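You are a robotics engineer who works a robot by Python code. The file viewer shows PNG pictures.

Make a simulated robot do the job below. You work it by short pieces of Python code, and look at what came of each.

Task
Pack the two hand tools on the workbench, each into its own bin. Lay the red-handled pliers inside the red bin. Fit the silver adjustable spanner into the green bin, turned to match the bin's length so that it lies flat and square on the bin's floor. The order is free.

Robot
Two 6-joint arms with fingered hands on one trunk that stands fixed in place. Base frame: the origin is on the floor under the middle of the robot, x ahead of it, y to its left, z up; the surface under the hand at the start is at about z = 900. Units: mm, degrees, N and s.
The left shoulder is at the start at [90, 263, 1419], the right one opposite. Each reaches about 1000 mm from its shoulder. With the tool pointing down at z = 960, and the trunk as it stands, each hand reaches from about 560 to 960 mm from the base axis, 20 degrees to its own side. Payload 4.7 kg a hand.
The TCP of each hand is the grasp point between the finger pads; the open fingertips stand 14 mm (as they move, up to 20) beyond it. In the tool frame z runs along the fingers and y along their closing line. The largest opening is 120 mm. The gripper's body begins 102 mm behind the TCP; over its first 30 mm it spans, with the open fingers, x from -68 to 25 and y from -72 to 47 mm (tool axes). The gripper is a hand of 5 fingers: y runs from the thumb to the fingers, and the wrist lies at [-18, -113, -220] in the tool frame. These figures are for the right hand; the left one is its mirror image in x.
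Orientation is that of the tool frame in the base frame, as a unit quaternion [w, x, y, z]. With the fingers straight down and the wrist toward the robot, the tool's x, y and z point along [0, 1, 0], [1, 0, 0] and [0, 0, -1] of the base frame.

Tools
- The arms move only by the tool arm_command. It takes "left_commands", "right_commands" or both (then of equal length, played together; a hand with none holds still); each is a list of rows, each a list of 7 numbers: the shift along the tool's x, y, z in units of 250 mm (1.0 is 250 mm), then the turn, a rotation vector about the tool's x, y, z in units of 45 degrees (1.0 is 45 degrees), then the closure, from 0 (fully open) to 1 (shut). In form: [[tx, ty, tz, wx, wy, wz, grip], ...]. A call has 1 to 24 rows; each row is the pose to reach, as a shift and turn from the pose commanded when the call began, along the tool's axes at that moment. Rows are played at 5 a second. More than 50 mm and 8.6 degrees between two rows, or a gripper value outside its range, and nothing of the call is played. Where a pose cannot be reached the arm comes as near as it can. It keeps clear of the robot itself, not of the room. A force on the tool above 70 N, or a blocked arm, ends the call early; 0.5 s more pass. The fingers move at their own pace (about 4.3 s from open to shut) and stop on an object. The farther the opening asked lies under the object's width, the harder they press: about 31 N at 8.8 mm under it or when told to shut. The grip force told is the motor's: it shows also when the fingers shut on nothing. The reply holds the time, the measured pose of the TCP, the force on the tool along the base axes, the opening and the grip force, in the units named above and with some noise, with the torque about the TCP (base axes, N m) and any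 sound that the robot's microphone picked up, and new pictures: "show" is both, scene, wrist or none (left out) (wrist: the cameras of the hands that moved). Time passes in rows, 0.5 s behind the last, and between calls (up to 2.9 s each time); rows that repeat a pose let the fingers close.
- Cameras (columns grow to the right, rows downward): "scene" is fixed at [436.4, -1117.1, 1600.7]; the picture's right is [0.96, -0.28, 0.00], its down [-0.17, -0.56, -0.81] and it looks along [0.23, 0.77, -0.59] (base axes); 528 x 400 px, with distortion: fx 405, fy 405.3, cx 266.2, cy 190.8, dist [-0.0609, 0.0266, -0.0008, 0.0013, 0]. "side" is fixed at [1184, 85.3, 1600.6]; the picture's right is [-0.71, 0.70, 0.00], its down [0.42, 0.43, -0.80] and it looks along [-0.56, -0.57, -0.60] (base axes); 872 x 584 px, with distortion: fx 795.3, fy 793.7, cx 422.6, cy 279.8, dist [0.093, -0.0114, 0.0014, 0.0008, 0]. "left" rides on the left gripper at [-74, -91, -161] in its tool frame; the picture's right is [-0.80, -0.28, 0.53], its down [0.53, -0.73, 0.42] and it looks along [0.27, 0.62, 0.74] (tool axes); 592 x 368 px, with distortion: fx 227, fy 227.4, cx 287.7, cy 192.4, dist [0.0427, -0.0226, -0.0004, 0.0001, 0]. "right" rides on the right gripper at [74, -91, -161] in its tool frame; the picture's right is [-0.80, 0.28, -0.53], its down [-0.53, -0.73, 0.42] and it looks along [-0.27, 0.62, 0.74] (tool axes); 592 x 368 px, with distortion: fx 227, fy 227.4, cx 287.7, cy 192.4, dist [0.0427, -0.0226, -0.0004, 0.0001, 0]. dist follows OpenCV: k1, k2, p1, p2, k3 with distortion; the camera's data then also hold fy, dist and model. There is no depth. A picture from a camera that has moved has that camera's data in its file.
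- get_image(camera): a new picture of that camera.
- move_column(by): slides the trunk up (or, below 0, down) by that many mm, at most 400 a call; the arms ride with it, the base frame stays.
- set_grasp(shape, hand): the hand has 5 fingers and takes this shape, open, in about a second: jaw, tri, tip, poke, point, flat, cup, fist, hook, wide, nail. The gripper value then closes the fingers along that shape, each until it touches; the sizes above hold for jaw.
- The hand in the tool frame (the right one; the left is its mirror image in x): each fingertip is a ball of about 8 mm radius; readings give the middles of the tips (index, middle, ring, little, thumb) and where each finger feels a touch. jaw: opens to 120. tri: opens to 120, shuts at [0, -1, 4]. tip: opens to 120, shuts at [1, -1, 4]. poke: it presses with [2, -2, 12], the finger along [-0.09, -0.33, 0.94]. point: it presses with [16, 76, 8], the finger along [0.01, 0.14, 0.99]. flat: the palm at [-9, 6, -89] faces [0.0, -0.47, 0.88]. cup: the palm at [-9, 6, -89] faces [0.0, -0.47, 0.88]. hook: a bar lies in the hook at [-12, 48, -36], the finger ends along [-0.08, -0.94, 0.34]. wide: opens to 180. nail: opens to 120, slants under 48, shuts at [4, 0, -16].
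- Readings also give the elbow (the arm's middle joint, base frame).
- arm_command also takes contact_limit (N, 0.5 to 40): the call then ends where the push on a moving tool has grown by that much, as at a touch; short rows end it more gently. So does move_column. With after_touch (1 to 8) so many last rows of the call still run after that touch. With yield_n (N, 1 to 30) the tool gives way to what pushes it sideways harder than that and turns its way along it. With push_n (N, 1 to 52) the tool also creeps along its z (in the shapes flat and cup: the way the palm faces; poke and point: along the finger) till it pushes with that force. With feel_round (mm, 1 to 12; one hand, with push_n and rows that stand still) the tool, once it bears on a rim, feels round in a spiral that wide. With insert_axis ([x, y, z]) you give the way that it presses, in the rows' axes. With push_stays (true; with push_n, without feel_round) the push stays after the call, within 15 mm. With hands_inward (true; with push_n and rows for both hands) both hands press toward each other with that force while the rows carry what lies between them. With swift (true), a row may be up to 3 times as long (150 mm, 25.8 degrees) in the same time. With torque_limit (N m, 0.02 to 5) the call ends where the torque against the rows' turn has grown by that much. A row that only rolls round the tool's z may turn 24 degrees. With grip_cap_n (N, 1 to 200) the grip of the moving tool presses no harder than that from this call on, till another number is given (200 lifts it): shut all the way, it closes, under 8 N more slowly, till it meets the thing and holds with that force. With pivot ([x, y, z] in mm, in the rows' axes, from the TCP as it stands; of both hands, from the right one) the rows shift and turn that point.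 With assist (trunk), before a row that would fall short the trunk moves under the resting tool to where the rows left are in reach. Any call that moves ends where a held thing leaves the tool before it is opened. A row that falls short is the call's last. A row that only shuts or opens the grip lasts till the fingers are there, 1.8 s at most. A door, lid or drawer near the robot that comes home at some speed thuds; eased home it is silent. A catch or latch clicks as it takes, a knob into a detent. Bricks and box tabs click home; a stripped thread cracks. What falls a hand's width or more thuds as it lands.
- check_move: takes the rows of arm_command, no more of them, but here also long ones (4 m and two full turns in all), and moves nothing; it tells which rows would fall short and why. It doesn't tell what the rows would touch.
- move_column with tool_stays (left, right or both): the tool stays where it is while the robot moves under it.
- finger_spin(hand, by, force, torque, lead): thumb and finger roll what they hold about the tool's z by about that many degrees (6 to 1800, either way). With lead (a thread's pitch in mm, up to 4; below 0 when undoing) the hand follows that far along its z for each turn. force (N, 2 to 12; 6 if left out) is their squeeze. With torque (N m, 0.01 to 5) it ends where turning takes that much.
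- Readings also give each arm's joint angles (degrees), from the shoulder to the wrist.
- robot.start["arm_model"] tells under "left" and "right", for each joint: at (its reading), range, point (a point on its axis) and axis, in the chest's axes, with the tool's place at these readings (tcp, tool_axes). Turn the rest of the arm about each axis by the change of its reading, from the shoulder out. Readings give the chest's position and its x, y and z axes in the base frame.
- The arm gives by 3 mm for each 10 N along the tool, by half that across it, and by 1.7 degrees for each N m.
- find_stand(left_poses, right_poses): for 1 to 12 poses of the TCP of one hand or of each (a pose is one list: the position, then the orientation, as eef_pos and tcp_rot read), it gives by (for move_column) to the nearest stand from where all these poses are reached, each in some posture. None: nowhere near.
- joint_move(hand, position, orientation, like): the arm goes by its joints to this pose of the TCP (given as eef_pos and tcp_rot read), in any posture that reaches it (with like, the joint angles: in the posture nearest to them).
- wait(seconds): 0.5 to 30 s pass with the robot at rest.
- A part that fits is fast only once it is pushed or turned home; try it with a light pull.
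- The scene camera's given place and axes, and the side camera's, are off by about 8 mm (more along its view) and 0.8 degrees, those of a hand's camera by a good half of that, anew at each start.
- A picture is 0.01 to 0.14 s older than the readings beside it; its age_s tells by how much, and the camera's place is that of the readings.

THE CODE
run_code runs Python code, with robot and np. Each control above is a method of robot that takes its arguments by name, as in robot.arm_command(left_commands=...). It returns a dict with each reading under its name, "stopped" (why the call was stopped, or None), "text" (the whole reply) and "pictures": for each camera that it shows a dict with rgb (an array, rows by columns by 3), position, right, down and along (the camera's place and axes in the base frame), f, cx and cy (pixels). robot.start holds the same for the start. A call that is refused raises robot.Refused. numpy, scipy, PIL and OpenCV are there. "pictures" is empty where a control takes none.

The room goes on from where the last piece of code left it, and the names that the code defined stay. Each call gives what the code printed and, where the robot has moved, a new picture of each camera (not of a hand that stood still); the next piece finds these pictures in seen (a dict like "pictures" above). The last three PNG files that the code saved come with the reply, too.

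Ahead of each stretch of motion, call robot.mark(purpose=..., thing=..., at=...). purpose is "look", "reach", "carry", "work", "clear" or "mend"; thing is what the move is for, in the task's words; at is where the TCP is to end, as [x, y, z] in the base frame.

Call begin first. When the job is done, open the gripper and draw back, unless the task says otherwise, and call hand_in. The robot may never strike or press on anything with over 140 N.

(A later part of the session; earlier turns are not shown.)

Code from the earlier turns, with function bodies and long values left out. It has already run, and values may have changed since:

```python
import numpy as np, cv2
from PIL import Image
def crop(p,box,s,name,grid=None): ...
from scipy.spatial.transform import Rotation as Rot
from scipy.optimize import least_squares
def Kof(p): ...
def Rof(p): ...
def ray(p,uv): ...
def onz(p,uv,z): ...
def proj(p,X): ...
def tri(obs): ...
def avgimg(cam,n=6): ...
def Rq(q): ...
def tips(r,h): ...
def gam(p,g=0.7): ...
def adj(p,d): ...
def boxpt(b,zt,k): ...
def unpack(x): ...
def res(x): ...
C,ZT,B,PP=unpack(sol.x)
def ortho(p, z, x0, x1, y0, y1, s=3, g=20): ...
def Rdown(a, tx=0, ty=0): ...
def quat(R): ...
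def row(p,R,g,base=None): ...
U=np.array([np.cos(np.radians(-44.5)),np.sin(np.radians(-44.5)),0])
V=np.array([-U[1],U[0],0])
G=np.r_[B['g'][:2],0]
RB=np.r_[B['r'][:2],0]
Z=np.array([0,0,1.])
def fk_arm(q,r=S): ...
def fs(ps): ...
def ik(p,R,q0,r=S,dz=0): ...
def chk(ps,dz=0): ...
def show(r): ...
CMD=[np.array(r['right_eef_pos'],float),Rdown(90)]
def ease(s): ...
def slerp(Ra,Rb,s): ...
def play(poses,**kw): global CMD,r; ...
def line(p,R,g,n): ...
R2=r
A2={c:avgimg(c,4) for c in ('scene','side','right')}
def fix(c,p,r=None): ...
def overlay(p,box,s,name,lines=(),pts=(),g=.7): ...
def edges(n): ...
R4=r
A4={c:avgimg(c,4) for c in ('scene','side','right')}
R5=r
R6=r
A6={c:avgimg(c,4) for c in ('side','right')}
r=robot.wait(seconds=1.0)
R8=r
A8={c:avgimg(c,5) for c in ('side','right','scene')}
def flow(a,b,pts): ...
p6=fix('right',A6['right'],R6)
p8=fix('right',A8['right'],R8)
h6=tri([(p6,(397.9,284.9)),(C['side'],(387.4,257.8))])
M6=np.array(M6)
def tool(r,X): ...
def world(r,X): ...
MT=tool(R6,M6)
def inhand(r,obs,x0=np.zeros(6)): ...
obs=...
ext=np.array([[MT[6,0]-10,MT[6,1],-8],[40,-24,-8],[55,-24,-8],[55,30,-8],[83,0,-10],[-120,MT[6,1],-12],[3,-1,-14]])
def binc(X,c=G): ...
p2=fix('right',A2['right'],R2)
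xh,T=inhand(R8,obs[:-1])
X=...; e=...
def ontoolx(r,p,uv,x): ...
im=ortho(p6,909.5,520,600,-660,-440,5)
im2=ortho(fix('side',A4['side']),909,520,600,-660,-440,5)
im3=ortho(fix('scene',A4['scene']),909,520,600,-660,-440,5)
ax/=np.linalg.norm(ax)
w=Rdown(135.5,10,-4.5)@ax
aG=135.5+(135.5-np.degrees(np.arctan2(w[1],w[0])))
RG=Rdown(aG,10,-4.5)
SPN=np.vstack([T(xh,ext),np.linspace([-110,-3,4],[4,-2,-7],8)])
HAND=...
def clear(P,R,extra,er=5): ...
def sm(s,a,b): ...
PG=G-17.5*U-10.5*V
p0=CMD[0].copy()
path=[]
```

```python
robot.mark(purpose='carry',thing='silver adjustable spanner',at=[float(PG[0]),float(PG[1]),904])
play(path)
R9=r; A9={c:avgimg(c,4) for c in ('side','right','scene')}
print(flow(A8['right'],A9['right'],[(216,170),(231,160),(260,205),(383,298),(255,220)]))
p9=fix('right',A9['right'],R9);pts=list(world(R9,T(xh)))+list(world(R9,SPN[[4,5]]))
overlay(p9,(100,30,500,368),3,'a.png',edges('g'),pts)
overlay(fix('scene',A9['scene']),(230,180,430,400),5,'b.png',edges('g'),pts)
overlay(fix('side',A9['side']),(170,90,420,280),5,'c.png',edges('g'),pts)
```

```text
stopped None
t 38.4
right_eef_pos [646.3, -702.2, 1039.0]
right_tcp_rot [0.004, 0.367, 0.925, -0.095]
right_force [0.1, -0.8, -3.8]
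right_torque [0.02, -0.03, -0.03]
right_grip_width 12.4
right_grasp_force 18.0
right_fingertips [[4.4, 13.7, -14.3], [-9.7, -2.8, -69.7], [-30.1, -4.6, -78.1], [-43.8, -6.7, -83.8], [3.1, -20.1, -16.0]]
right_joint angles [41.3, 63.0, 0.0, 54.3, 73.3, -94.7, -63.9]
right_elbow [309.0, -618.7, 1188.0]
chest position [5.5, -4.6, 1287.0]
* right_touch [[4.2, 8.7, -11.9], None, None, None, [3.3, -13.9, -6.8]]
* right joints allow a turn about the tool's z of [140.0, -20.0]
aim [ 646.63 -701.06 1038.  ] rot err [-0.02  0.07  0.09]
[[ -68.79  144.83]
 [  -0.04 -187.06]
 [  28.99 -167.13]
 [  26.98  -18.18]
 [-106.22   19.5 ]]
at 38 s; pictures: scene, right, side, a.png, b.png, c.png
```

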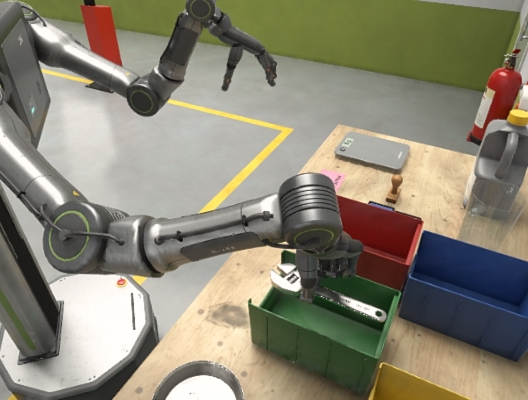

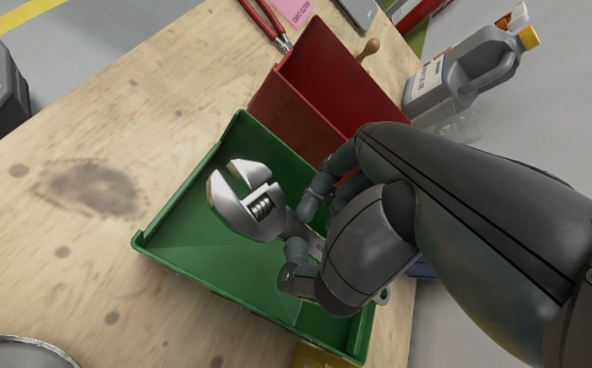

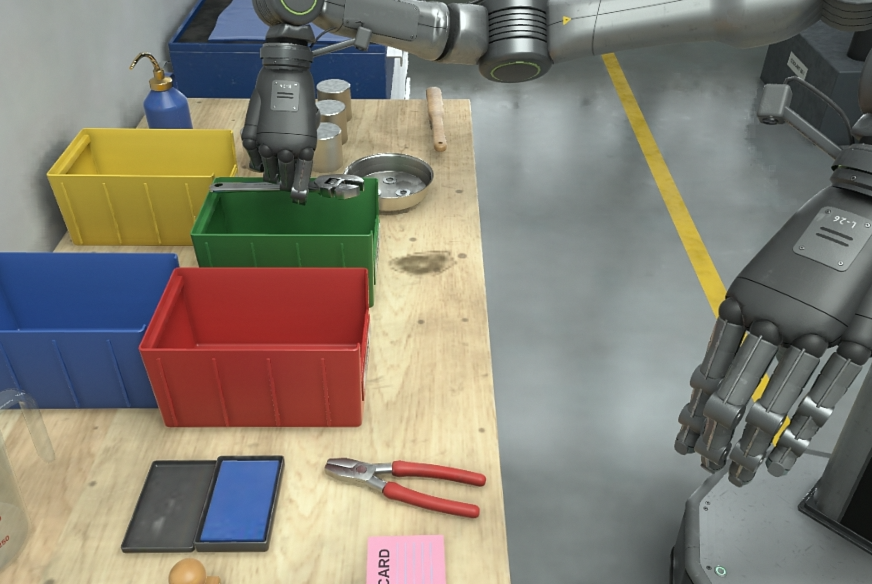

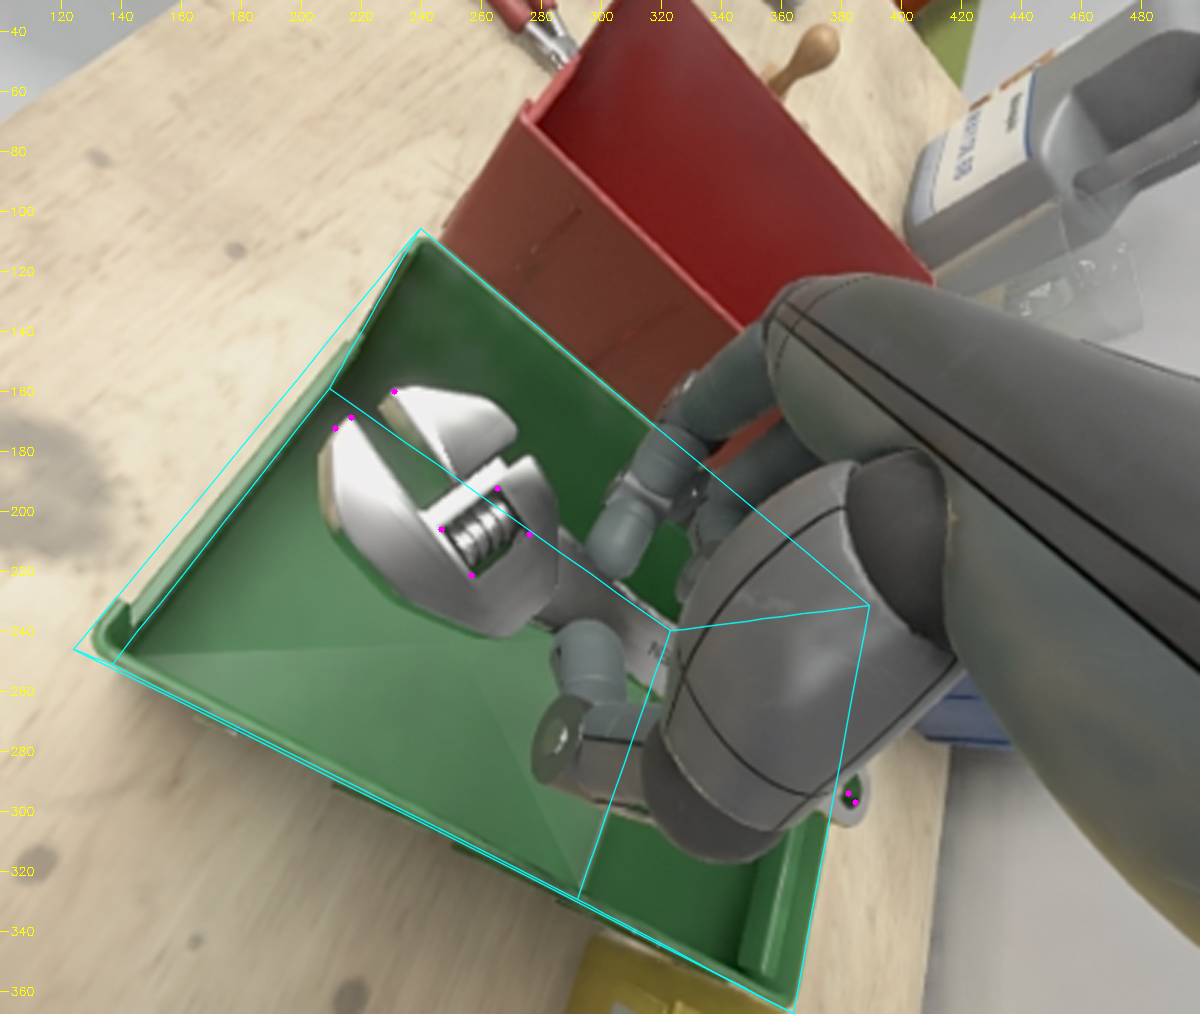

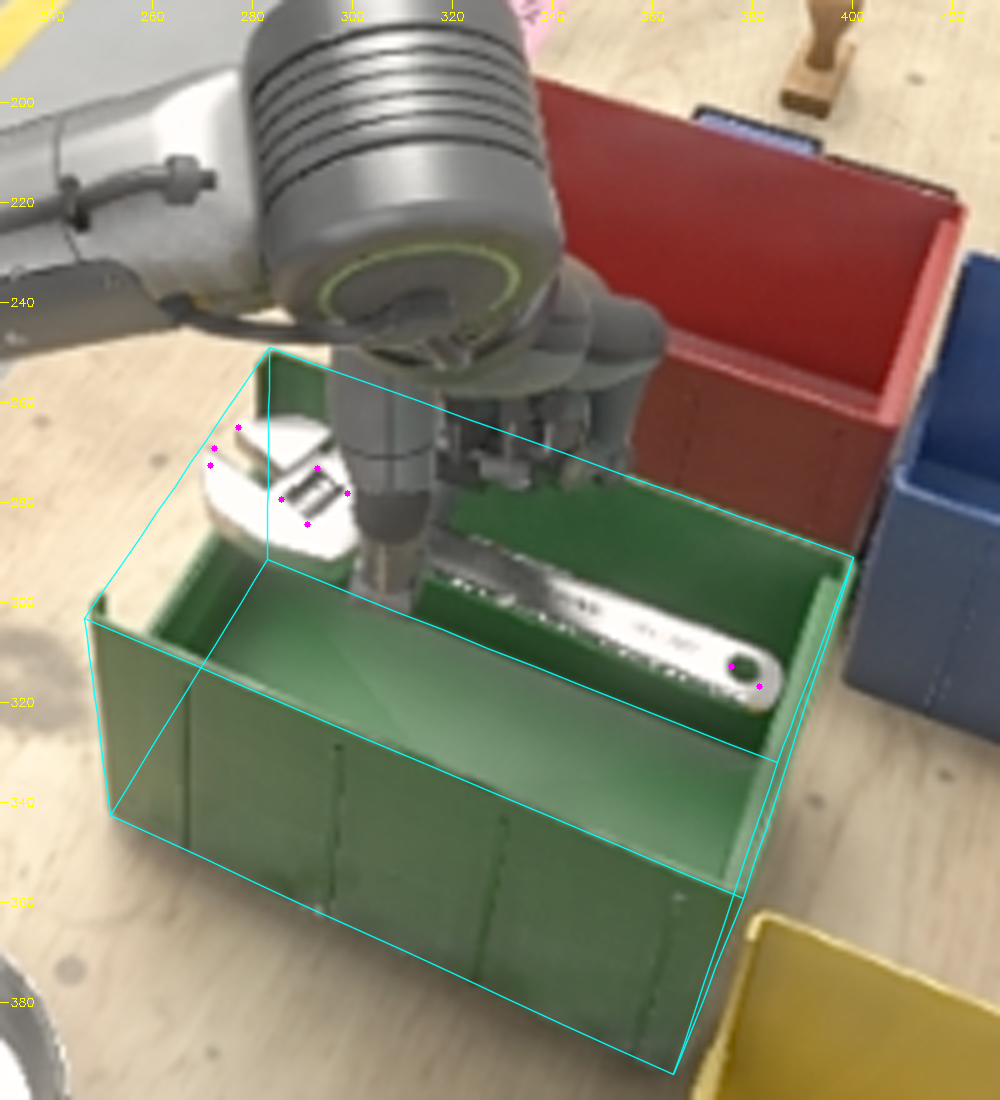

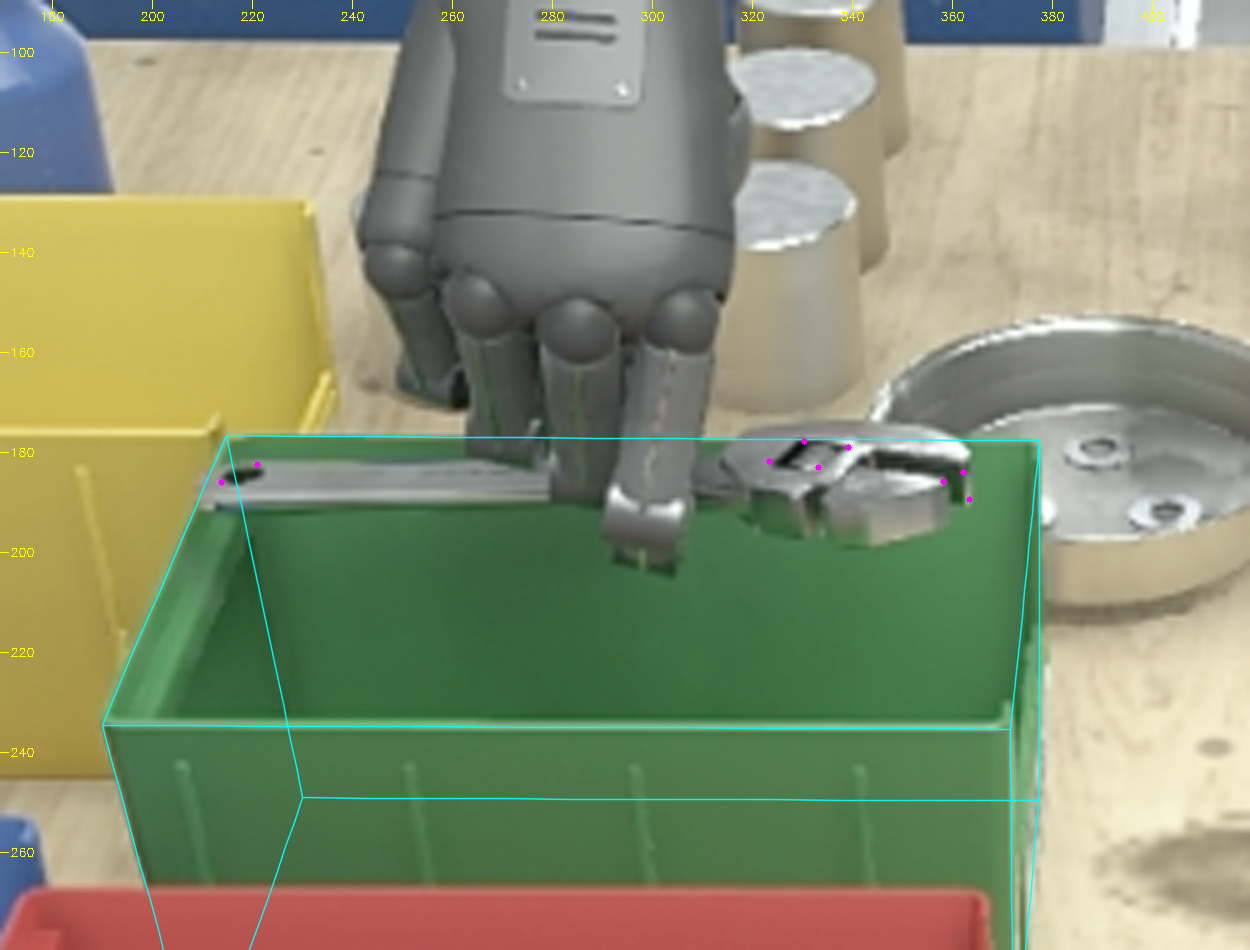

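```python
X,e=tri([(C['scene'],(378.1,312.9)),(C['side'],(218.1,184.1)),(p9,(383,293.5))]);print('hole',binc(X),e)
print('end',binc(onz(C['side'],(209.7,185.5),X[2]-2)),binc(onz(C['scene'],(385.6,316),X[2])))
print('tip',binc(onz(C['side'],(363.6,184),1050)),[binc(x) for x in world(R9,T(xh))[4:6]], 'pinch',binc(world(R9,SPN[6])))
for uv in ((143.8,237.8),(217.8,148.8),(180,194)): print('lip',binc(onz(p9,uv,967)))
print('ledge',binc(onz(p9,(352.5,350),1015)),binc(onz(p9,(363,308),1015)),binc(onz(p9,(346,350),1003)))
print('right rim',binc(onz(p9,(200,282),1023)),binc(onz(p9,(330,347),1023)))
print('knots',onz(p9,(177.8,112.8),900),PP[0],onz(p9,(111,317.5),900),PP[2])
print(binc(R9['right_eef_pos']))
```

```text
hole [  94.7   -11.01 1047.93] [array([-0.2,  0.4]), array([-0., -0.]), array([ 0.5, -0.4])]
end [ 106.12  -10.48 1045.93] [ 107.38  -10.63 1047.93]
tip [-102.17   -9.97 1050.  ] [array([-100.34,   -7.04, 1052.  ]), array([ -95.84,    3.59, 1055.12])] pinch [ -21.61  -12.09 1046.34]
lip [-112.5   -61.16  967.  ]
lip [-109.64   53.79  967.  ]
lip [-111.54  -12.15  967.  ]
ledge [ 106.52  -65.71 1015.  ] [ 108.78  -24.81 1015.  ] [ 110.79  -67.73 1003.  ]
right rim [ -62.64  -73.92 1023.  ] [  69.94  -72.79 1023.  ]
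knots [ 608.39 -509.57  900.  ] [ 608.06 -508.41] [ 507.72 -734.54  900.  ] [ 478.38 -660.54]
[ -16.93  -11.54 1039.  ]
at 38 s; pictures: none, as the robot has not moved
```

```python
CMD[0]=np.array(R9['right_eef_pos'],float)
path=[]
for z in np.linspace(1039,901,19)[1:]:
    u=np.interp(z,[901,950,1000,1022,1039],[-19.7,-19.7,-20.6,-20.6,-16.9]);v=np.interp(z,[1010,1039],[-10.3,-11.5])
    path.append((G+u*U+v*V+z*Z,RG,1.0))
robot.mark(purpose='carry',thing='silver adjustable spanner',at=[float(x) for x in path[-1][0]])
play(path,contact_limit=3.5);print(binc(r['right_eef_pos']))
R10=r; A10={c:avgimg(c,4) for c in ('side','right','scene')}
overlay(fix('right',A10['right'],R10),(60,0,500,368),2.5,'a.png',edges('g'),[],.6)
overlay(fix('scene',A10['scene']),(230,200,430,400),5,'b.png',edges('g'),[])
```

```text
stopped None
t 44.4
right_eef_pos [644.3, -697.3, 902.4]
right_tcp_rot [0.004, 0.367, 0.925, -0.096]
right_force [-0.2, -0.9, 1.2]
right_torque [-0.03, 0.08, -0.03]
right_grip_width 13.3
right_grasp_force 17.9
right_fingertips [[4.4, 15.4, -13.1], [-9.7, -2.8, -69.7], [-30.1, -4.6, -78.1], [-43.8, -6.7, -83.8], [1.5, -19.4, -16.6]]
right_joint angles [34.9, 55.9, 0.0, 48.3, 70.5, -83.9, -71.6]
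right_elbow [299.4, -597.2, 1127.3]
chest position [5.9, -5.2, 1286.7]
* right_touch [[3.8, 10.2, -13.1], None, None, None, [4.8, -14.1, -7.1]]
* right joints allow a turn about the tool's z of [190.0, -20.0]
aim [ 645.2  -699.37  901.  ] rot err [0.08 0.03 0.09]
[-21.79  -9.45 902.4 ]
at 44 s; pictures: scene, right, side, a.png, b.png
```

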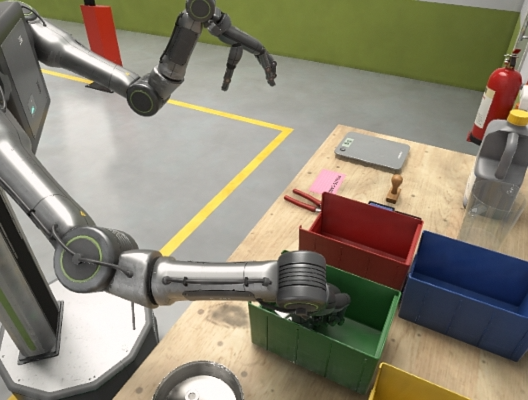

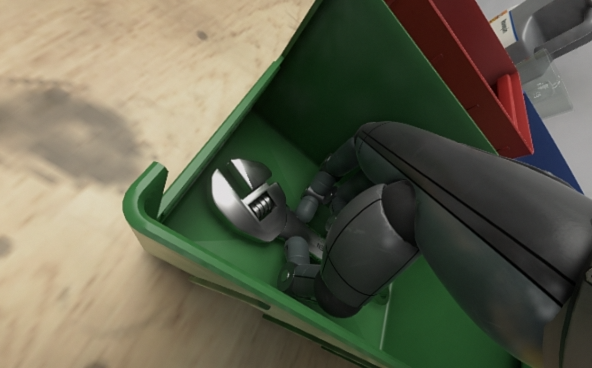

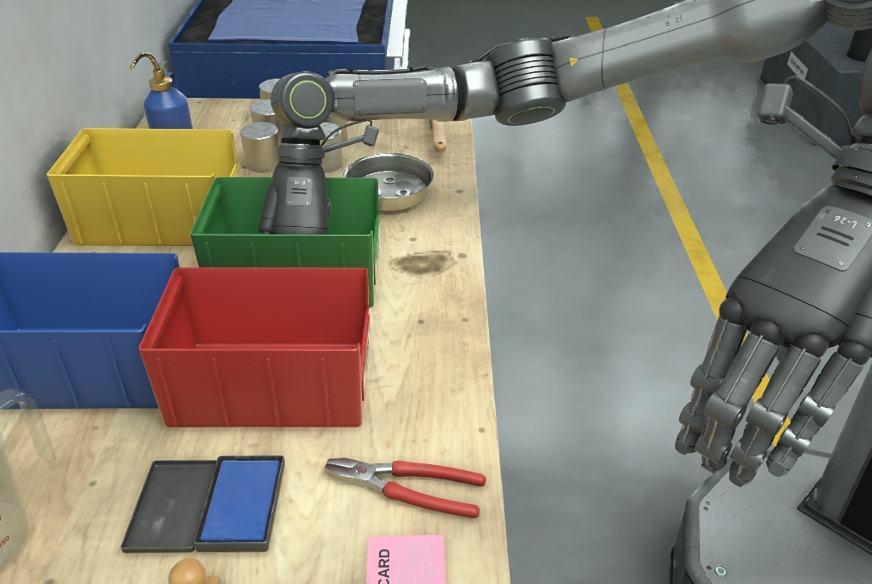

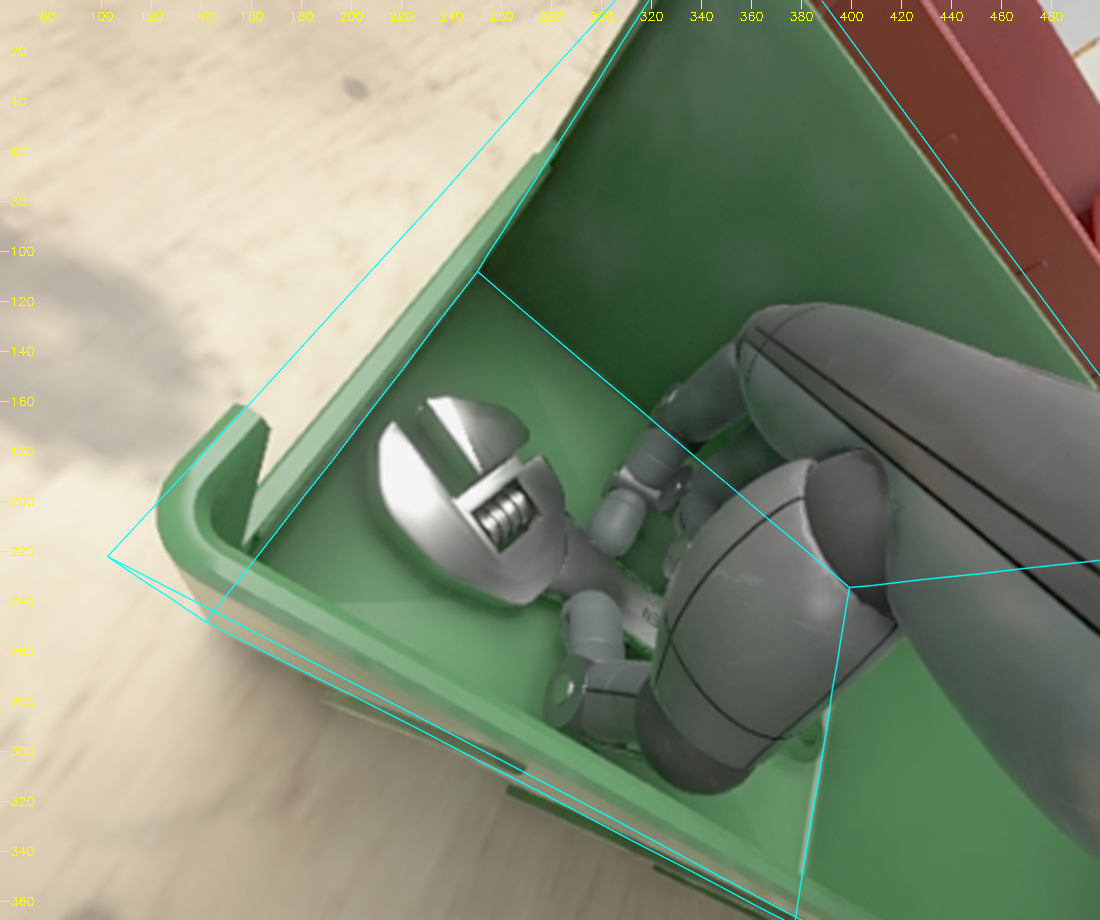

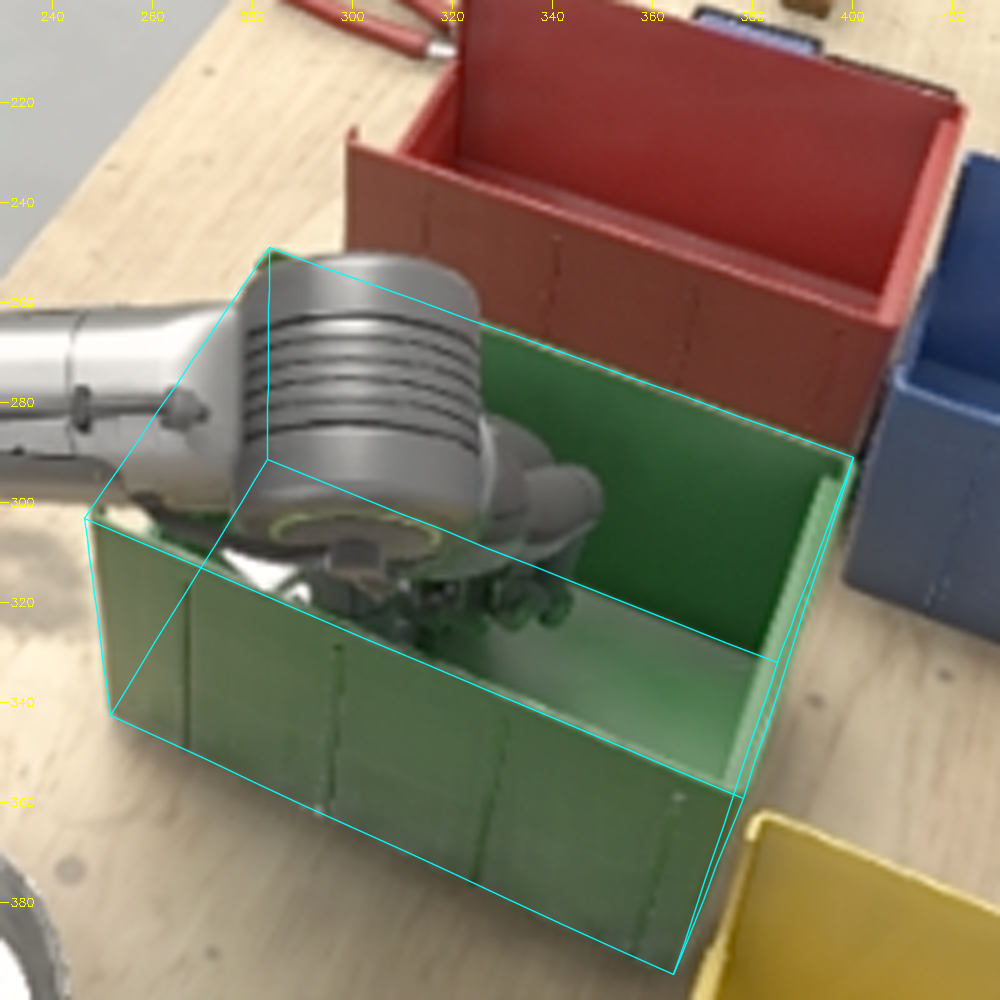

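```python
CMD[0]=np.array(R10['right_eef_pos'],float)
p0=CMD[0].copy();p1=p0-1.0*V;p1[2]=1070
robot.mark(purpose='clear',thing='silver adjustable spanner',at=[float(x) for x in p1])
path=[(p0,RG,.75)]
for s in np.arange(1,13)/12:
    p=p0-1.0*V*min(1,4*s);p[2]=p0[2]+(1070-p0[2])*ease(s);path.append((p,RG,.75))
play(path)
R11=r; A11={c:avgimg(c,4) for c in ('side','right','scene','left')}
overlay(fix('right',A11['right'],R11),(100,80,420,368),3.5,'a.png',edges('g'),[],.6)
pl=fix('left',A11['left'])
Image.fromarray(np.hstack([ortho(p,907,730,880,-415,-225,3) for p in (fix('side',A11['side']),pl,fix('right',A11['right'],R11))])).save('b.png')
```

```text
stopped None
t 48.3
right_eef_pos [643.4, -701.1, 1068.9]
right_tcp_rot [0.005, 0.367, 0.925, -0.096]
right_force [-1.2, 0.4, 0.0]
right_torque [0.02, 0.04, 0.02]
right_grip_width 31.0
right_grasp_force 0.0
right_fingertips [[1.4, 24.2, -14.0], [-9.8, -5.7, -55.9], [-29.1, -9.3, -65.6], [-43.5, -9.0, -73.7], [1.9, -23.7, -16.4]]
right_joint angles [43.0, 64.4, 0.0, 55.6, 73.9, -97.0, -62.1]
right_elbow [305.5, -617.6, 1199.9]
chest position [6.0, -5.4, 1286.6]
* right joints allow a turn about the tool's z of [130.0, -30.0]
aim [ 643.6  -698.01 1070.  ] rot err [ 0.04 -0.08  0.1 ]
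at 48 s; pictures: scene, right, side, a.png, b.png
```

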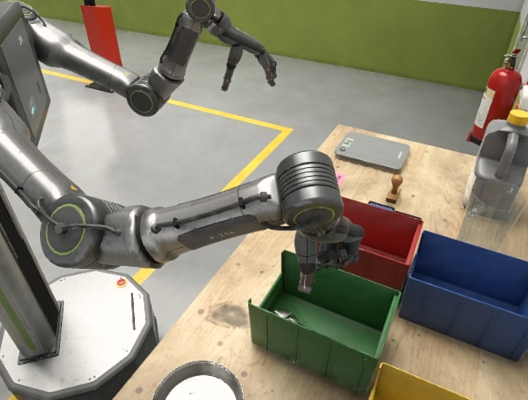

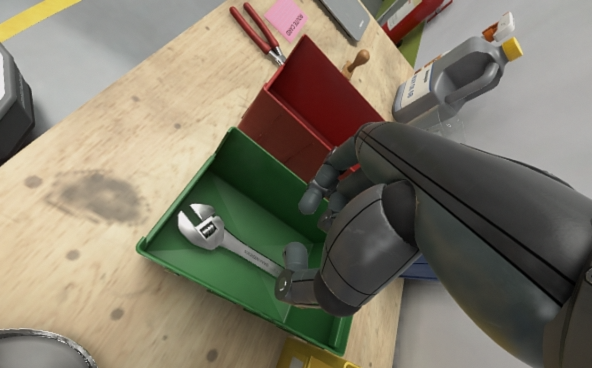

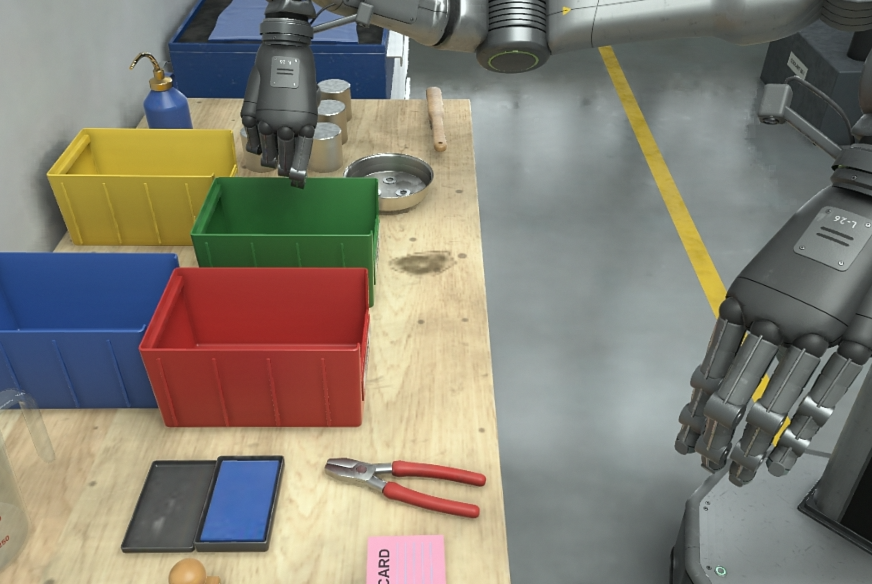

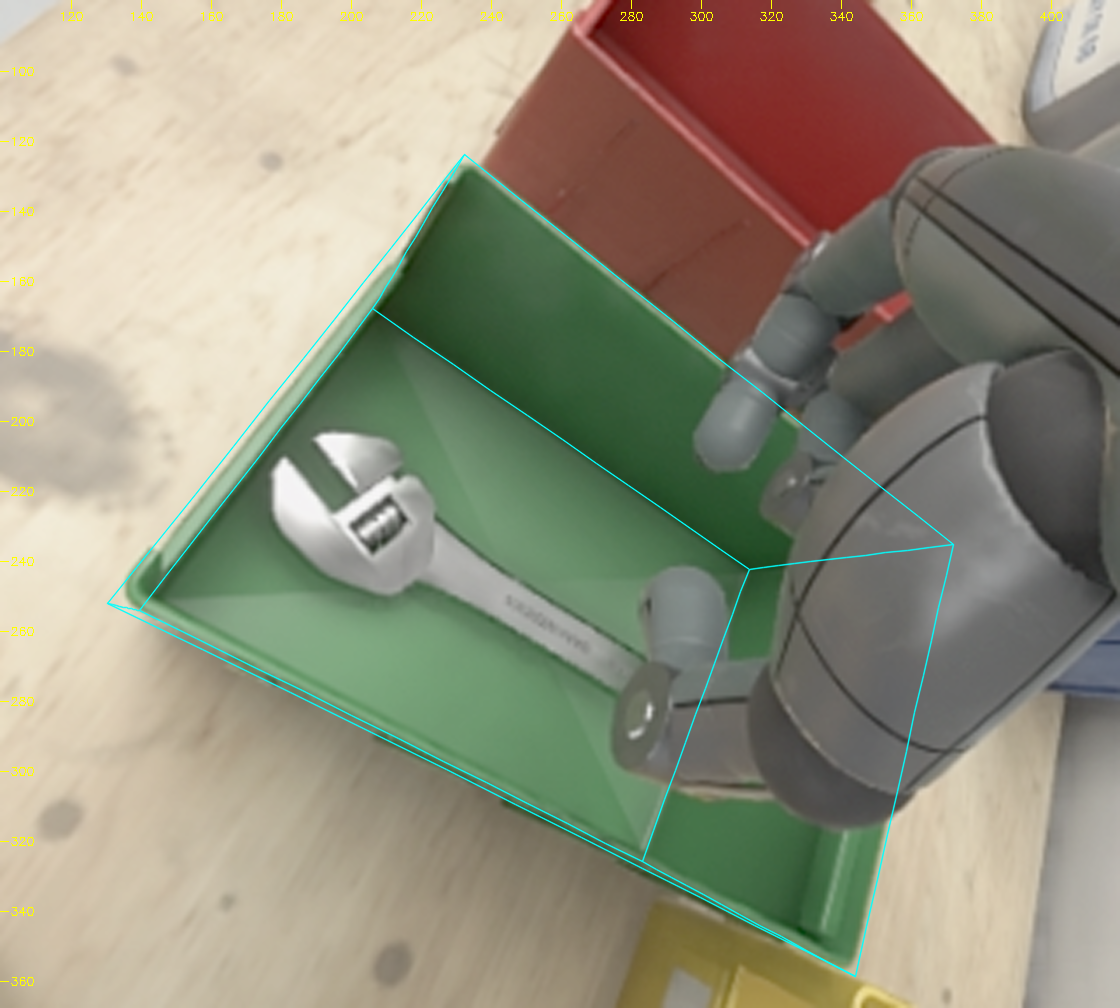

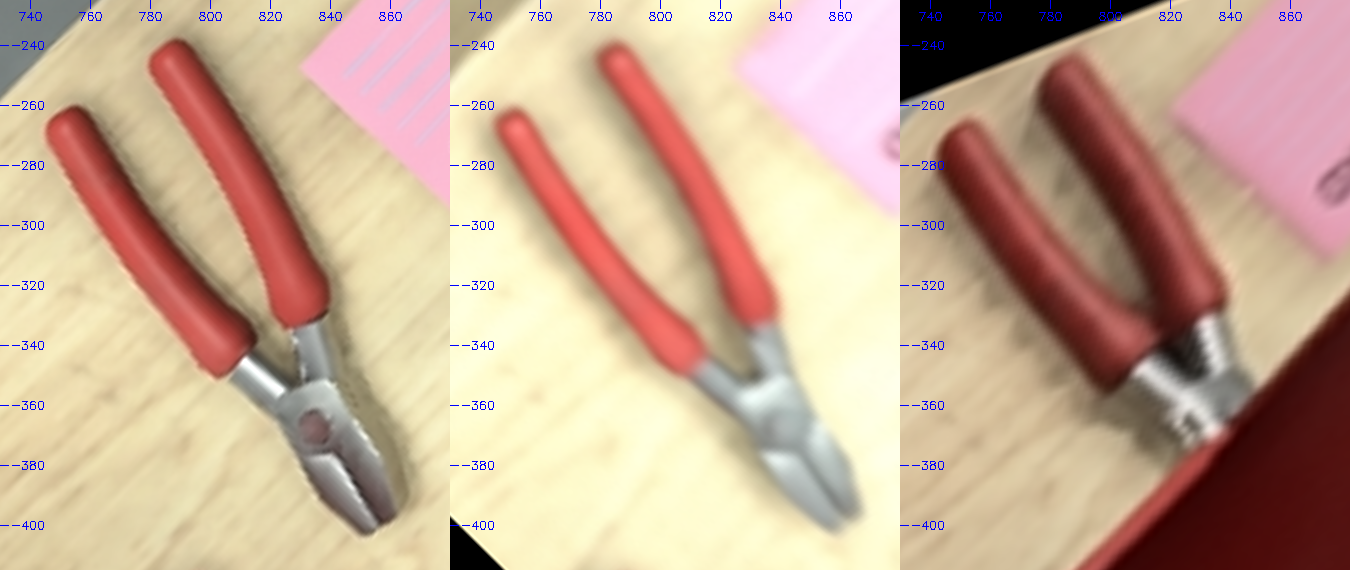

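```python
def ortho2(p,z,c,e1,a0,a1,b0,b1,s=4):
    e2=np.cross(Z,e1);Aa,Bb=np.meshgrid(np.arange(a0,a1,1/s),np.arange(b1,b0,-1/s))
    X=np.r_[c[:2],z]+Aa[...,None]*e1+Bb[...,None]*e2
    uv=proj(p,X.reshape(-1,3)).reshape(*Aa.shape,2).astype(np.float32)
    return cv2.remap(p['rgb'],uv[...,0],uv[...,1],cv2.INTER_CUBIC)
p11=fix('right',A11['right'],R11)
im=ortho2(p11,911,G,U,-130,130,-85,85);Image.fromarray(im).save('a.png')
cs=[]
for u in range(-20,55,10):
    col=im[:,int((u+130)*4)].astype(float);m=np.where((col[:,0]>.8*col[:,1])&(np.abs(85-np.arange(len(col))/4+10)<22))[0];cs.append((u,85-(m.min()+m.max())/8))
print(cs,np.degrees(np.polyfit(*np.array(cs).T,1)[0]))
E1=np.array([np.cos(np.radians(-58.7)),np.sin(np.radians(-58.7)),0]);PC=np.array([767,-250.5,0]);E2=np.cross(Z,E1)
views={'side':fix('side',A11['side']),'left':pl,'left0':C['left'],'right0':C['right'],'scene':C['scene']}
ims={k:ortho2(p,907,PC,E1,-15,190,-45,45) for k,p in views.items()}
Image.fromarray(np.vstack([ims[k] for k in ('side','left','right0')])).save('b.png')
for a in (15,40,60,75,85,97):
    for sg in (1,-1):
        Lh=[];W=[]
        for k,p in views.items():
            col=ims[k][:,int((a+15)*4)-3:int((a+15)*4)+4].astype(float).mean(1);b=45-np.arange(len(col))/4
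            m=np.where((col[:,1]<.63*col[:,0])&(b*sg>0))[0]
            if not len(m):continue
            d=p['position']-(PC+a*E1+sg*18*E2+907*Z);t=(d@E2)/d[2]
            Lh.append((t,(b[m[0]]+b[m[-1]])/2));W.append((b[m[0]]-b[m[-1]])/np.hypot(1,t))
        k_,b_=np.polyfit(*np.array(Lh).T,1);print(a,sg,'b %.1f z %.1f'%(b_,907-k_),np.round(W,1))
for n,uv,x in [('idx PIP',(421.7,264.5),20),('mid PIP',(403,261.8),-1),('thumb IP',(465.5,250.5),10)]: print('tri40',n,ontoolx(R2,C['side'],uv,x))
crop(gam(A2['scene']),(195,200,290,300),9,'c.png',10);
```

```text
[(-20, np.float64(-8.125)), (-10, np.float64(-8.25)), (0, np.float64(-7.875)), (10, np.float64(-8.5)), (20, np.float64(-8.5)), (30, np.float64(-8.5)), (40, np.float64(-8.375)), (50, np.float64(-8.625))] -0.40925556795058665
15 1 b 18.7 z 904.4 [12.8 11.3 11.1 12.  11.5]
15 -1 b -22.8 z 904.7 [12.5 11.4 11.2 12.8 12.2]
40 1 b 19.6 z 904.9 [13.  11.5 11.4 11.9 11.5]
40 -1 b -22.3 z 905.2 [12.9 11.9 11.5 12.4 12.7]
60 1 b 19.1 z 905.1 [13.  11.8 11.1 12.4 12.2]
60 -1 b -20.6 z 905.4 [13.5 12.2 12.  13.  13.4]
75 1 b 17.7 z 905.3 [13.8 12.5 12.1 13.  11.9]
75 -1 b -18.3 z 905.9 [13.7 12.4 12.  14.  14.1]
85 1 b 17.6 z 907.2 [14.2 13.5 13.3 14.  27.6]
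85 -1 b -16.2 z 907.0 [14.4 13.4 13.2 17.  16. ]
97 1 b 16.0 z 908.0 [16.2 15.2 14.6 14.1 29.3]
97 -1 b -14.5 z 906.2 [16.2 15.4 15.2 16.1 14.4]
tri40 idx PIP [ 20.    43.43 -40.58]
tri40 mid PIP [ -1.    58.25 -39.84]
tri40 thumb IP [ 10.   -42.18 -20.14]
at 48 s; pictures: a.png, b.png, c.png
```

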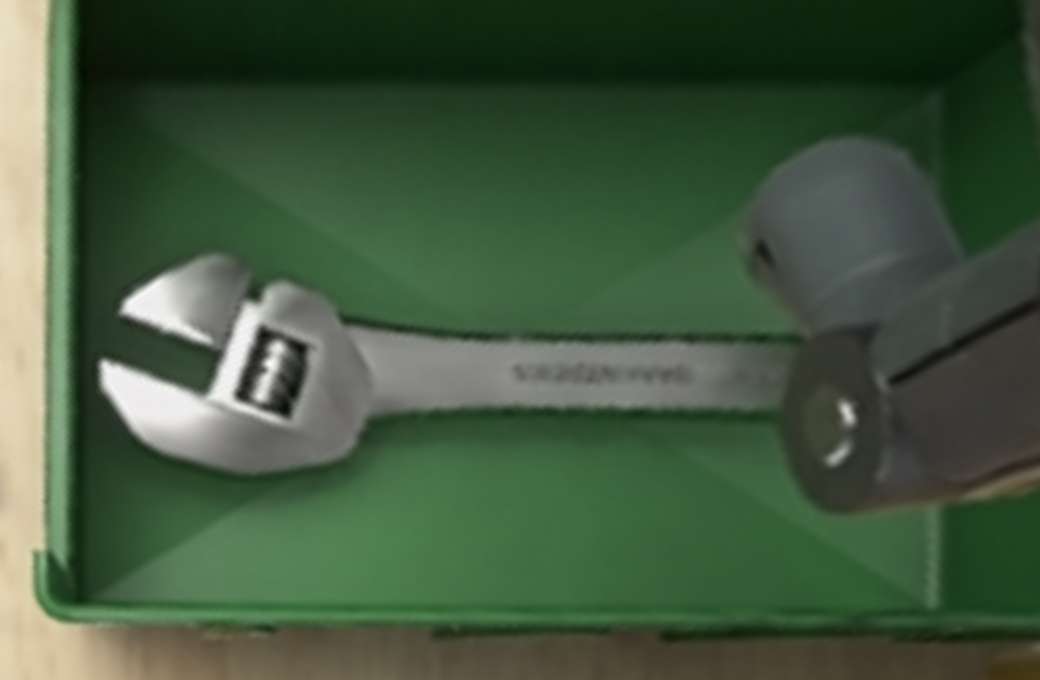

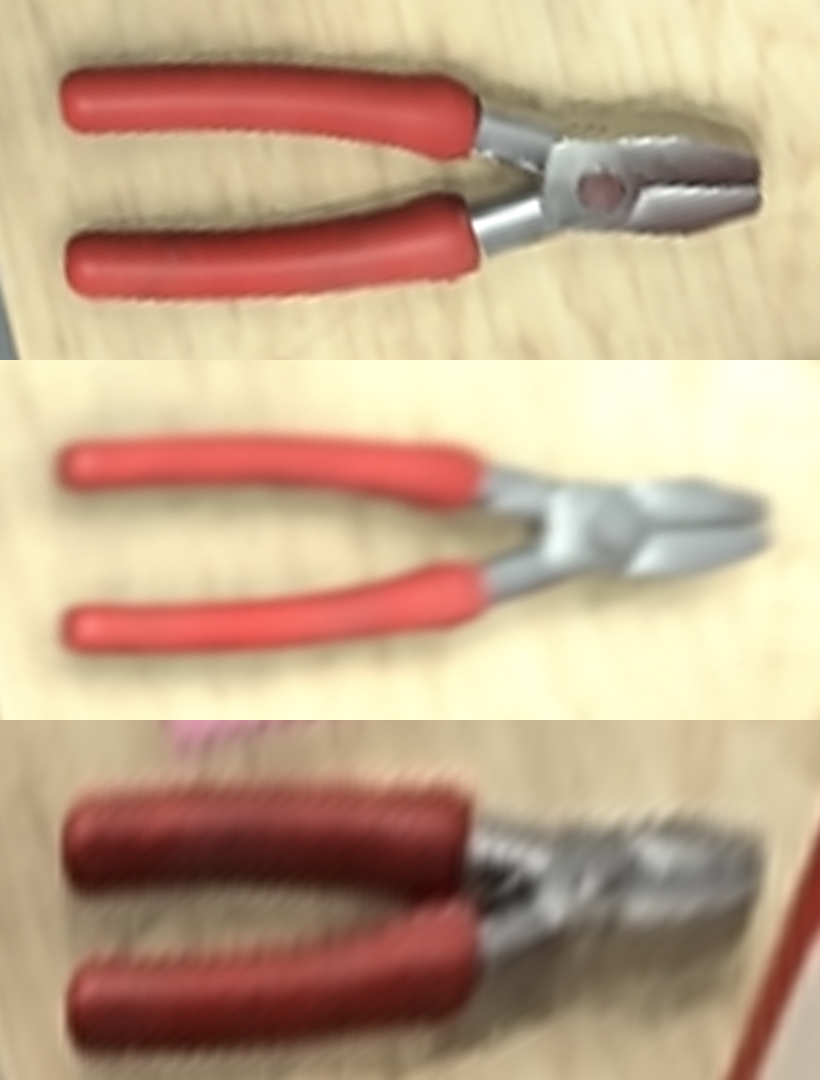

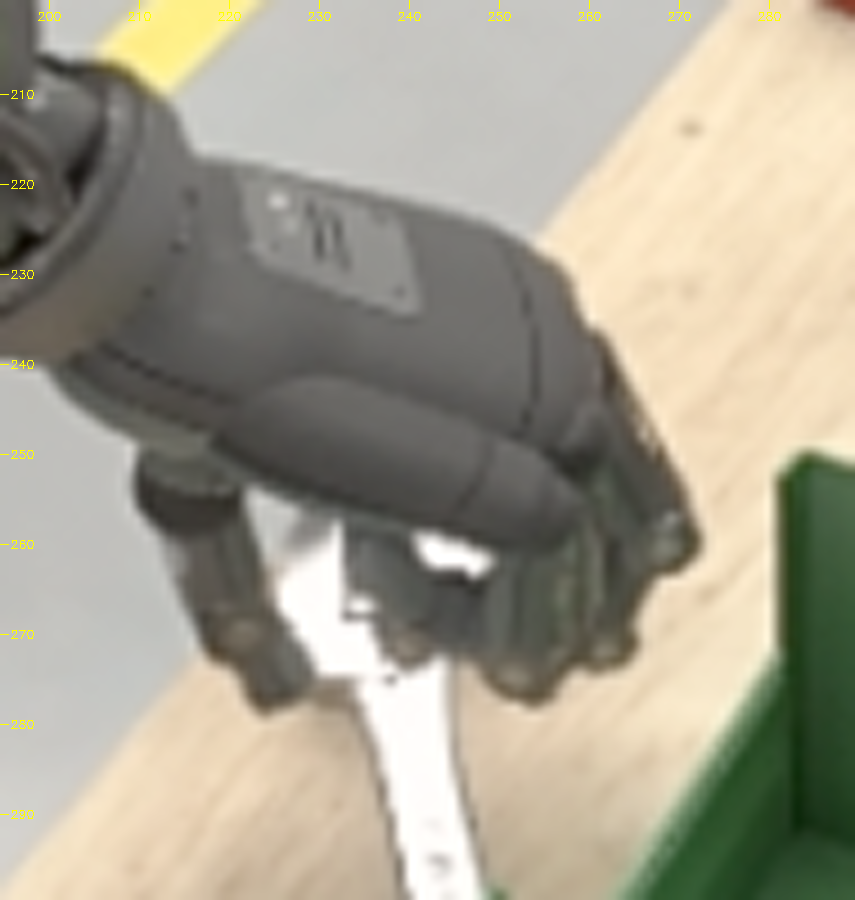

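```python
CMD[0]=np.array(R11['right_eef_pos'],float)
PP_=PC+87*E1+0.4*E2;RP=Rdown(123.2);print(PP_,binc(PP_,RB))
for dz in (0,-60):
  for a,tx,ty in ((135.5,7,0),(130,7,0),(126,7,0),(123.2,7,0),(130,7,-3),(126,7,-3)):
    pr=RB-13*U-11*V
    q,e=ik(pr+919*Z,Rdown(a,tx,ty),np.array(R10['right_joint angles']),R11,dz)
    print(dz,a,tx,ty,np.round(q),round(e,1),chk([(PP_+1050*Z,RP),(PP_+914*Z,RP),(PP_+1060*Z,RP),(pr+1060*Z,Rdown(a,tx,ty)),(pr+917*Z,Rdown(a,tx,ty))],dz)[:110])
```

```text
[ 812.54 -324.63    0.  ] [-164.52  154.26    0.  ]
0 135.5 7 0 [ 64.  40.   0.  12.  55. -75. -76.] 11.6 right hand would fall short: row 5 (row 5: the arm is stretched; short by 93.0 mm and 0.0 degrees; the last po
0 130 7 0 [ 64.  40.  -0.  12.  54. -73. -71.] 5.2 right hand would fall short: row 5 (row 5: the arm is stretched; short by 24.0 mm and 0.0 degrees; the last po
0 126 7 0 [ 64.  40.   0.  12.  53. -71. -67.] 0.6 every row is in reach
0 123.2 7 0 [ 60.  40.   0.  21.  53. -73. -60.] 0.0 every row is in reach
0 130 7 -3 [ 59.  40.  -0.  22.  53. -74. -67.] 0.0 every row is in reach
0 126 7 -3 [ 57.  40.  -0.  28.  52. -74. -60.] 0.0 every row is in reach
-60 135.5 7 0 [ 68.  42.  -0.  12.  53. -80. -74.] 4.2 right hand would fall short: row 5 (row 5: the arm is stretched; short by 24.0 mm and 0.0 degrees; the last po
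-60 130 7 0 [ 65.  42.   0.  20.  53. -80. -65.] 0.0 every row is in reach
-60 126 7 0 [ 61.  42.   0.  27.  53. -81. -57.] 0.0 every row is in reach
-60 123.2 7 0 [ 60.  42.   0.  31.  52. -80. -53.] 0.0 every row is in reach
-60 130 7 -3 [ 59.  42.  -0.  32.  53. -81. -60.] 0.0 every row is in reach
-60 126 7 -3 [ 57.  42.   0.  36.  52. -81. -54.] 0.0 every row is in reach
at 48 s; pictures: scene, side
```

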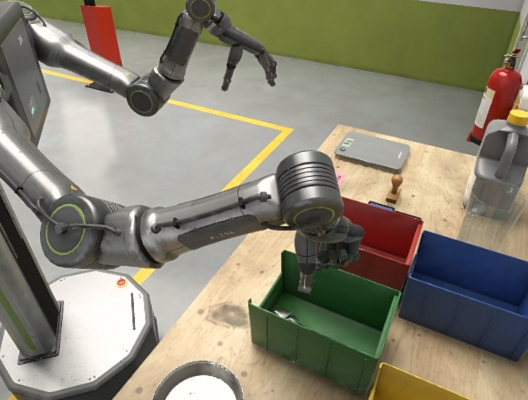

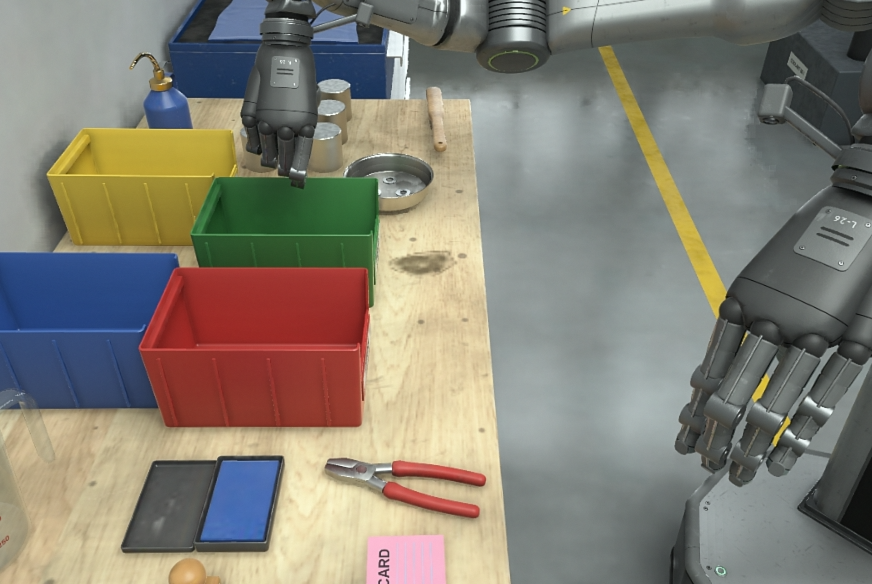

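```python
HAND=[((-10,66,-42),10),((10,55,-42),10),((10,39,6),9),((-10,39,6),9),((0,-40,5),10),((0,-52,-20),10),((3,-52,-65),16),((12,40,-85),13),((-55,25,-95),13),((-30,34,-35),10),((-50,25,-45),9),((-15,-45,-125),28),((-48,-35,-128),20),((-18,-77,-172),36),((77,-98,-170),22)]
p0=CMD[0].copy();path=[]
for s in np.arange(1,23)/22:
    k=sm(s,0,.8);p=p0+(PP_-p0)*k;p[2]=p0[2]+(940-p0[2])*sm(s,.52,1)
    path.append((p,slerp(CMD[1],RP,sm(s,0,.7)),.49))
cl=[clear(p,R,[]) for p,R,g in path];print(min(cl))
assert min(cl)[0]>12
robot.mark(purpose='reach',thing='red-handled pliers',at=[float(PP_[0]),float(PP_[1]),915])
r=robot.set_grasp(shape='tri',hand='right')
play(path)
R12=r; A12={c:avgimg(c,4) for c in ('side','right','left')}
ims=[ortho2(p,906.5,PC,E1,-15,190,-55,55) for p in (fix('right',A12['right'],R12),views['side'])]
for im in ims:
    for t in tips(R12,'right')[[0,1,4]]: cv2.circle(im,(int(((t-PC)@E1+15)*4),int((55-(t-PC)@E2)*4)),33,(0,0,255),1)
Image.fromarray(np.vstack(ims)).save('a.png')
```

```text
(np.float64(24.2), 'g', 'left', 2)
stopped None
t 54.2
right_eef_pos [812.9, -321.6, 939.2]
right_tcp_rot [-0.003, 0.477, 0.879, -0.003]
right_force [-0.5, 0.0, 0.7]
right_torque [0.03, -0.03, 0.0]
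right_grip_width 60.9
right_grasp_force 0.0
right_fingertips [[10.0, 38.9, 5.4], [-9.8, 39.1, 4.6], [-29.8, -7.2, -66.4], [-43.2, -9.6, -72.7], [-0.2, -39.8, 4.1]]
right_joint angles [46.4, 26.0, 0.0, 68.1, 42.6, -81.6, -26.3]
right_elbow [414.7, -407.3, 1059.9]
chest position [6.3, -2.5, 1286.1]
* right joints allow a turn about the tool's z of [140.0, -40.0]
aim [ 812.54 -324.63  940.  ] rot err [0.47 0.14 0.17]
at 54 s; pictures: scene, right, side, a.png
```

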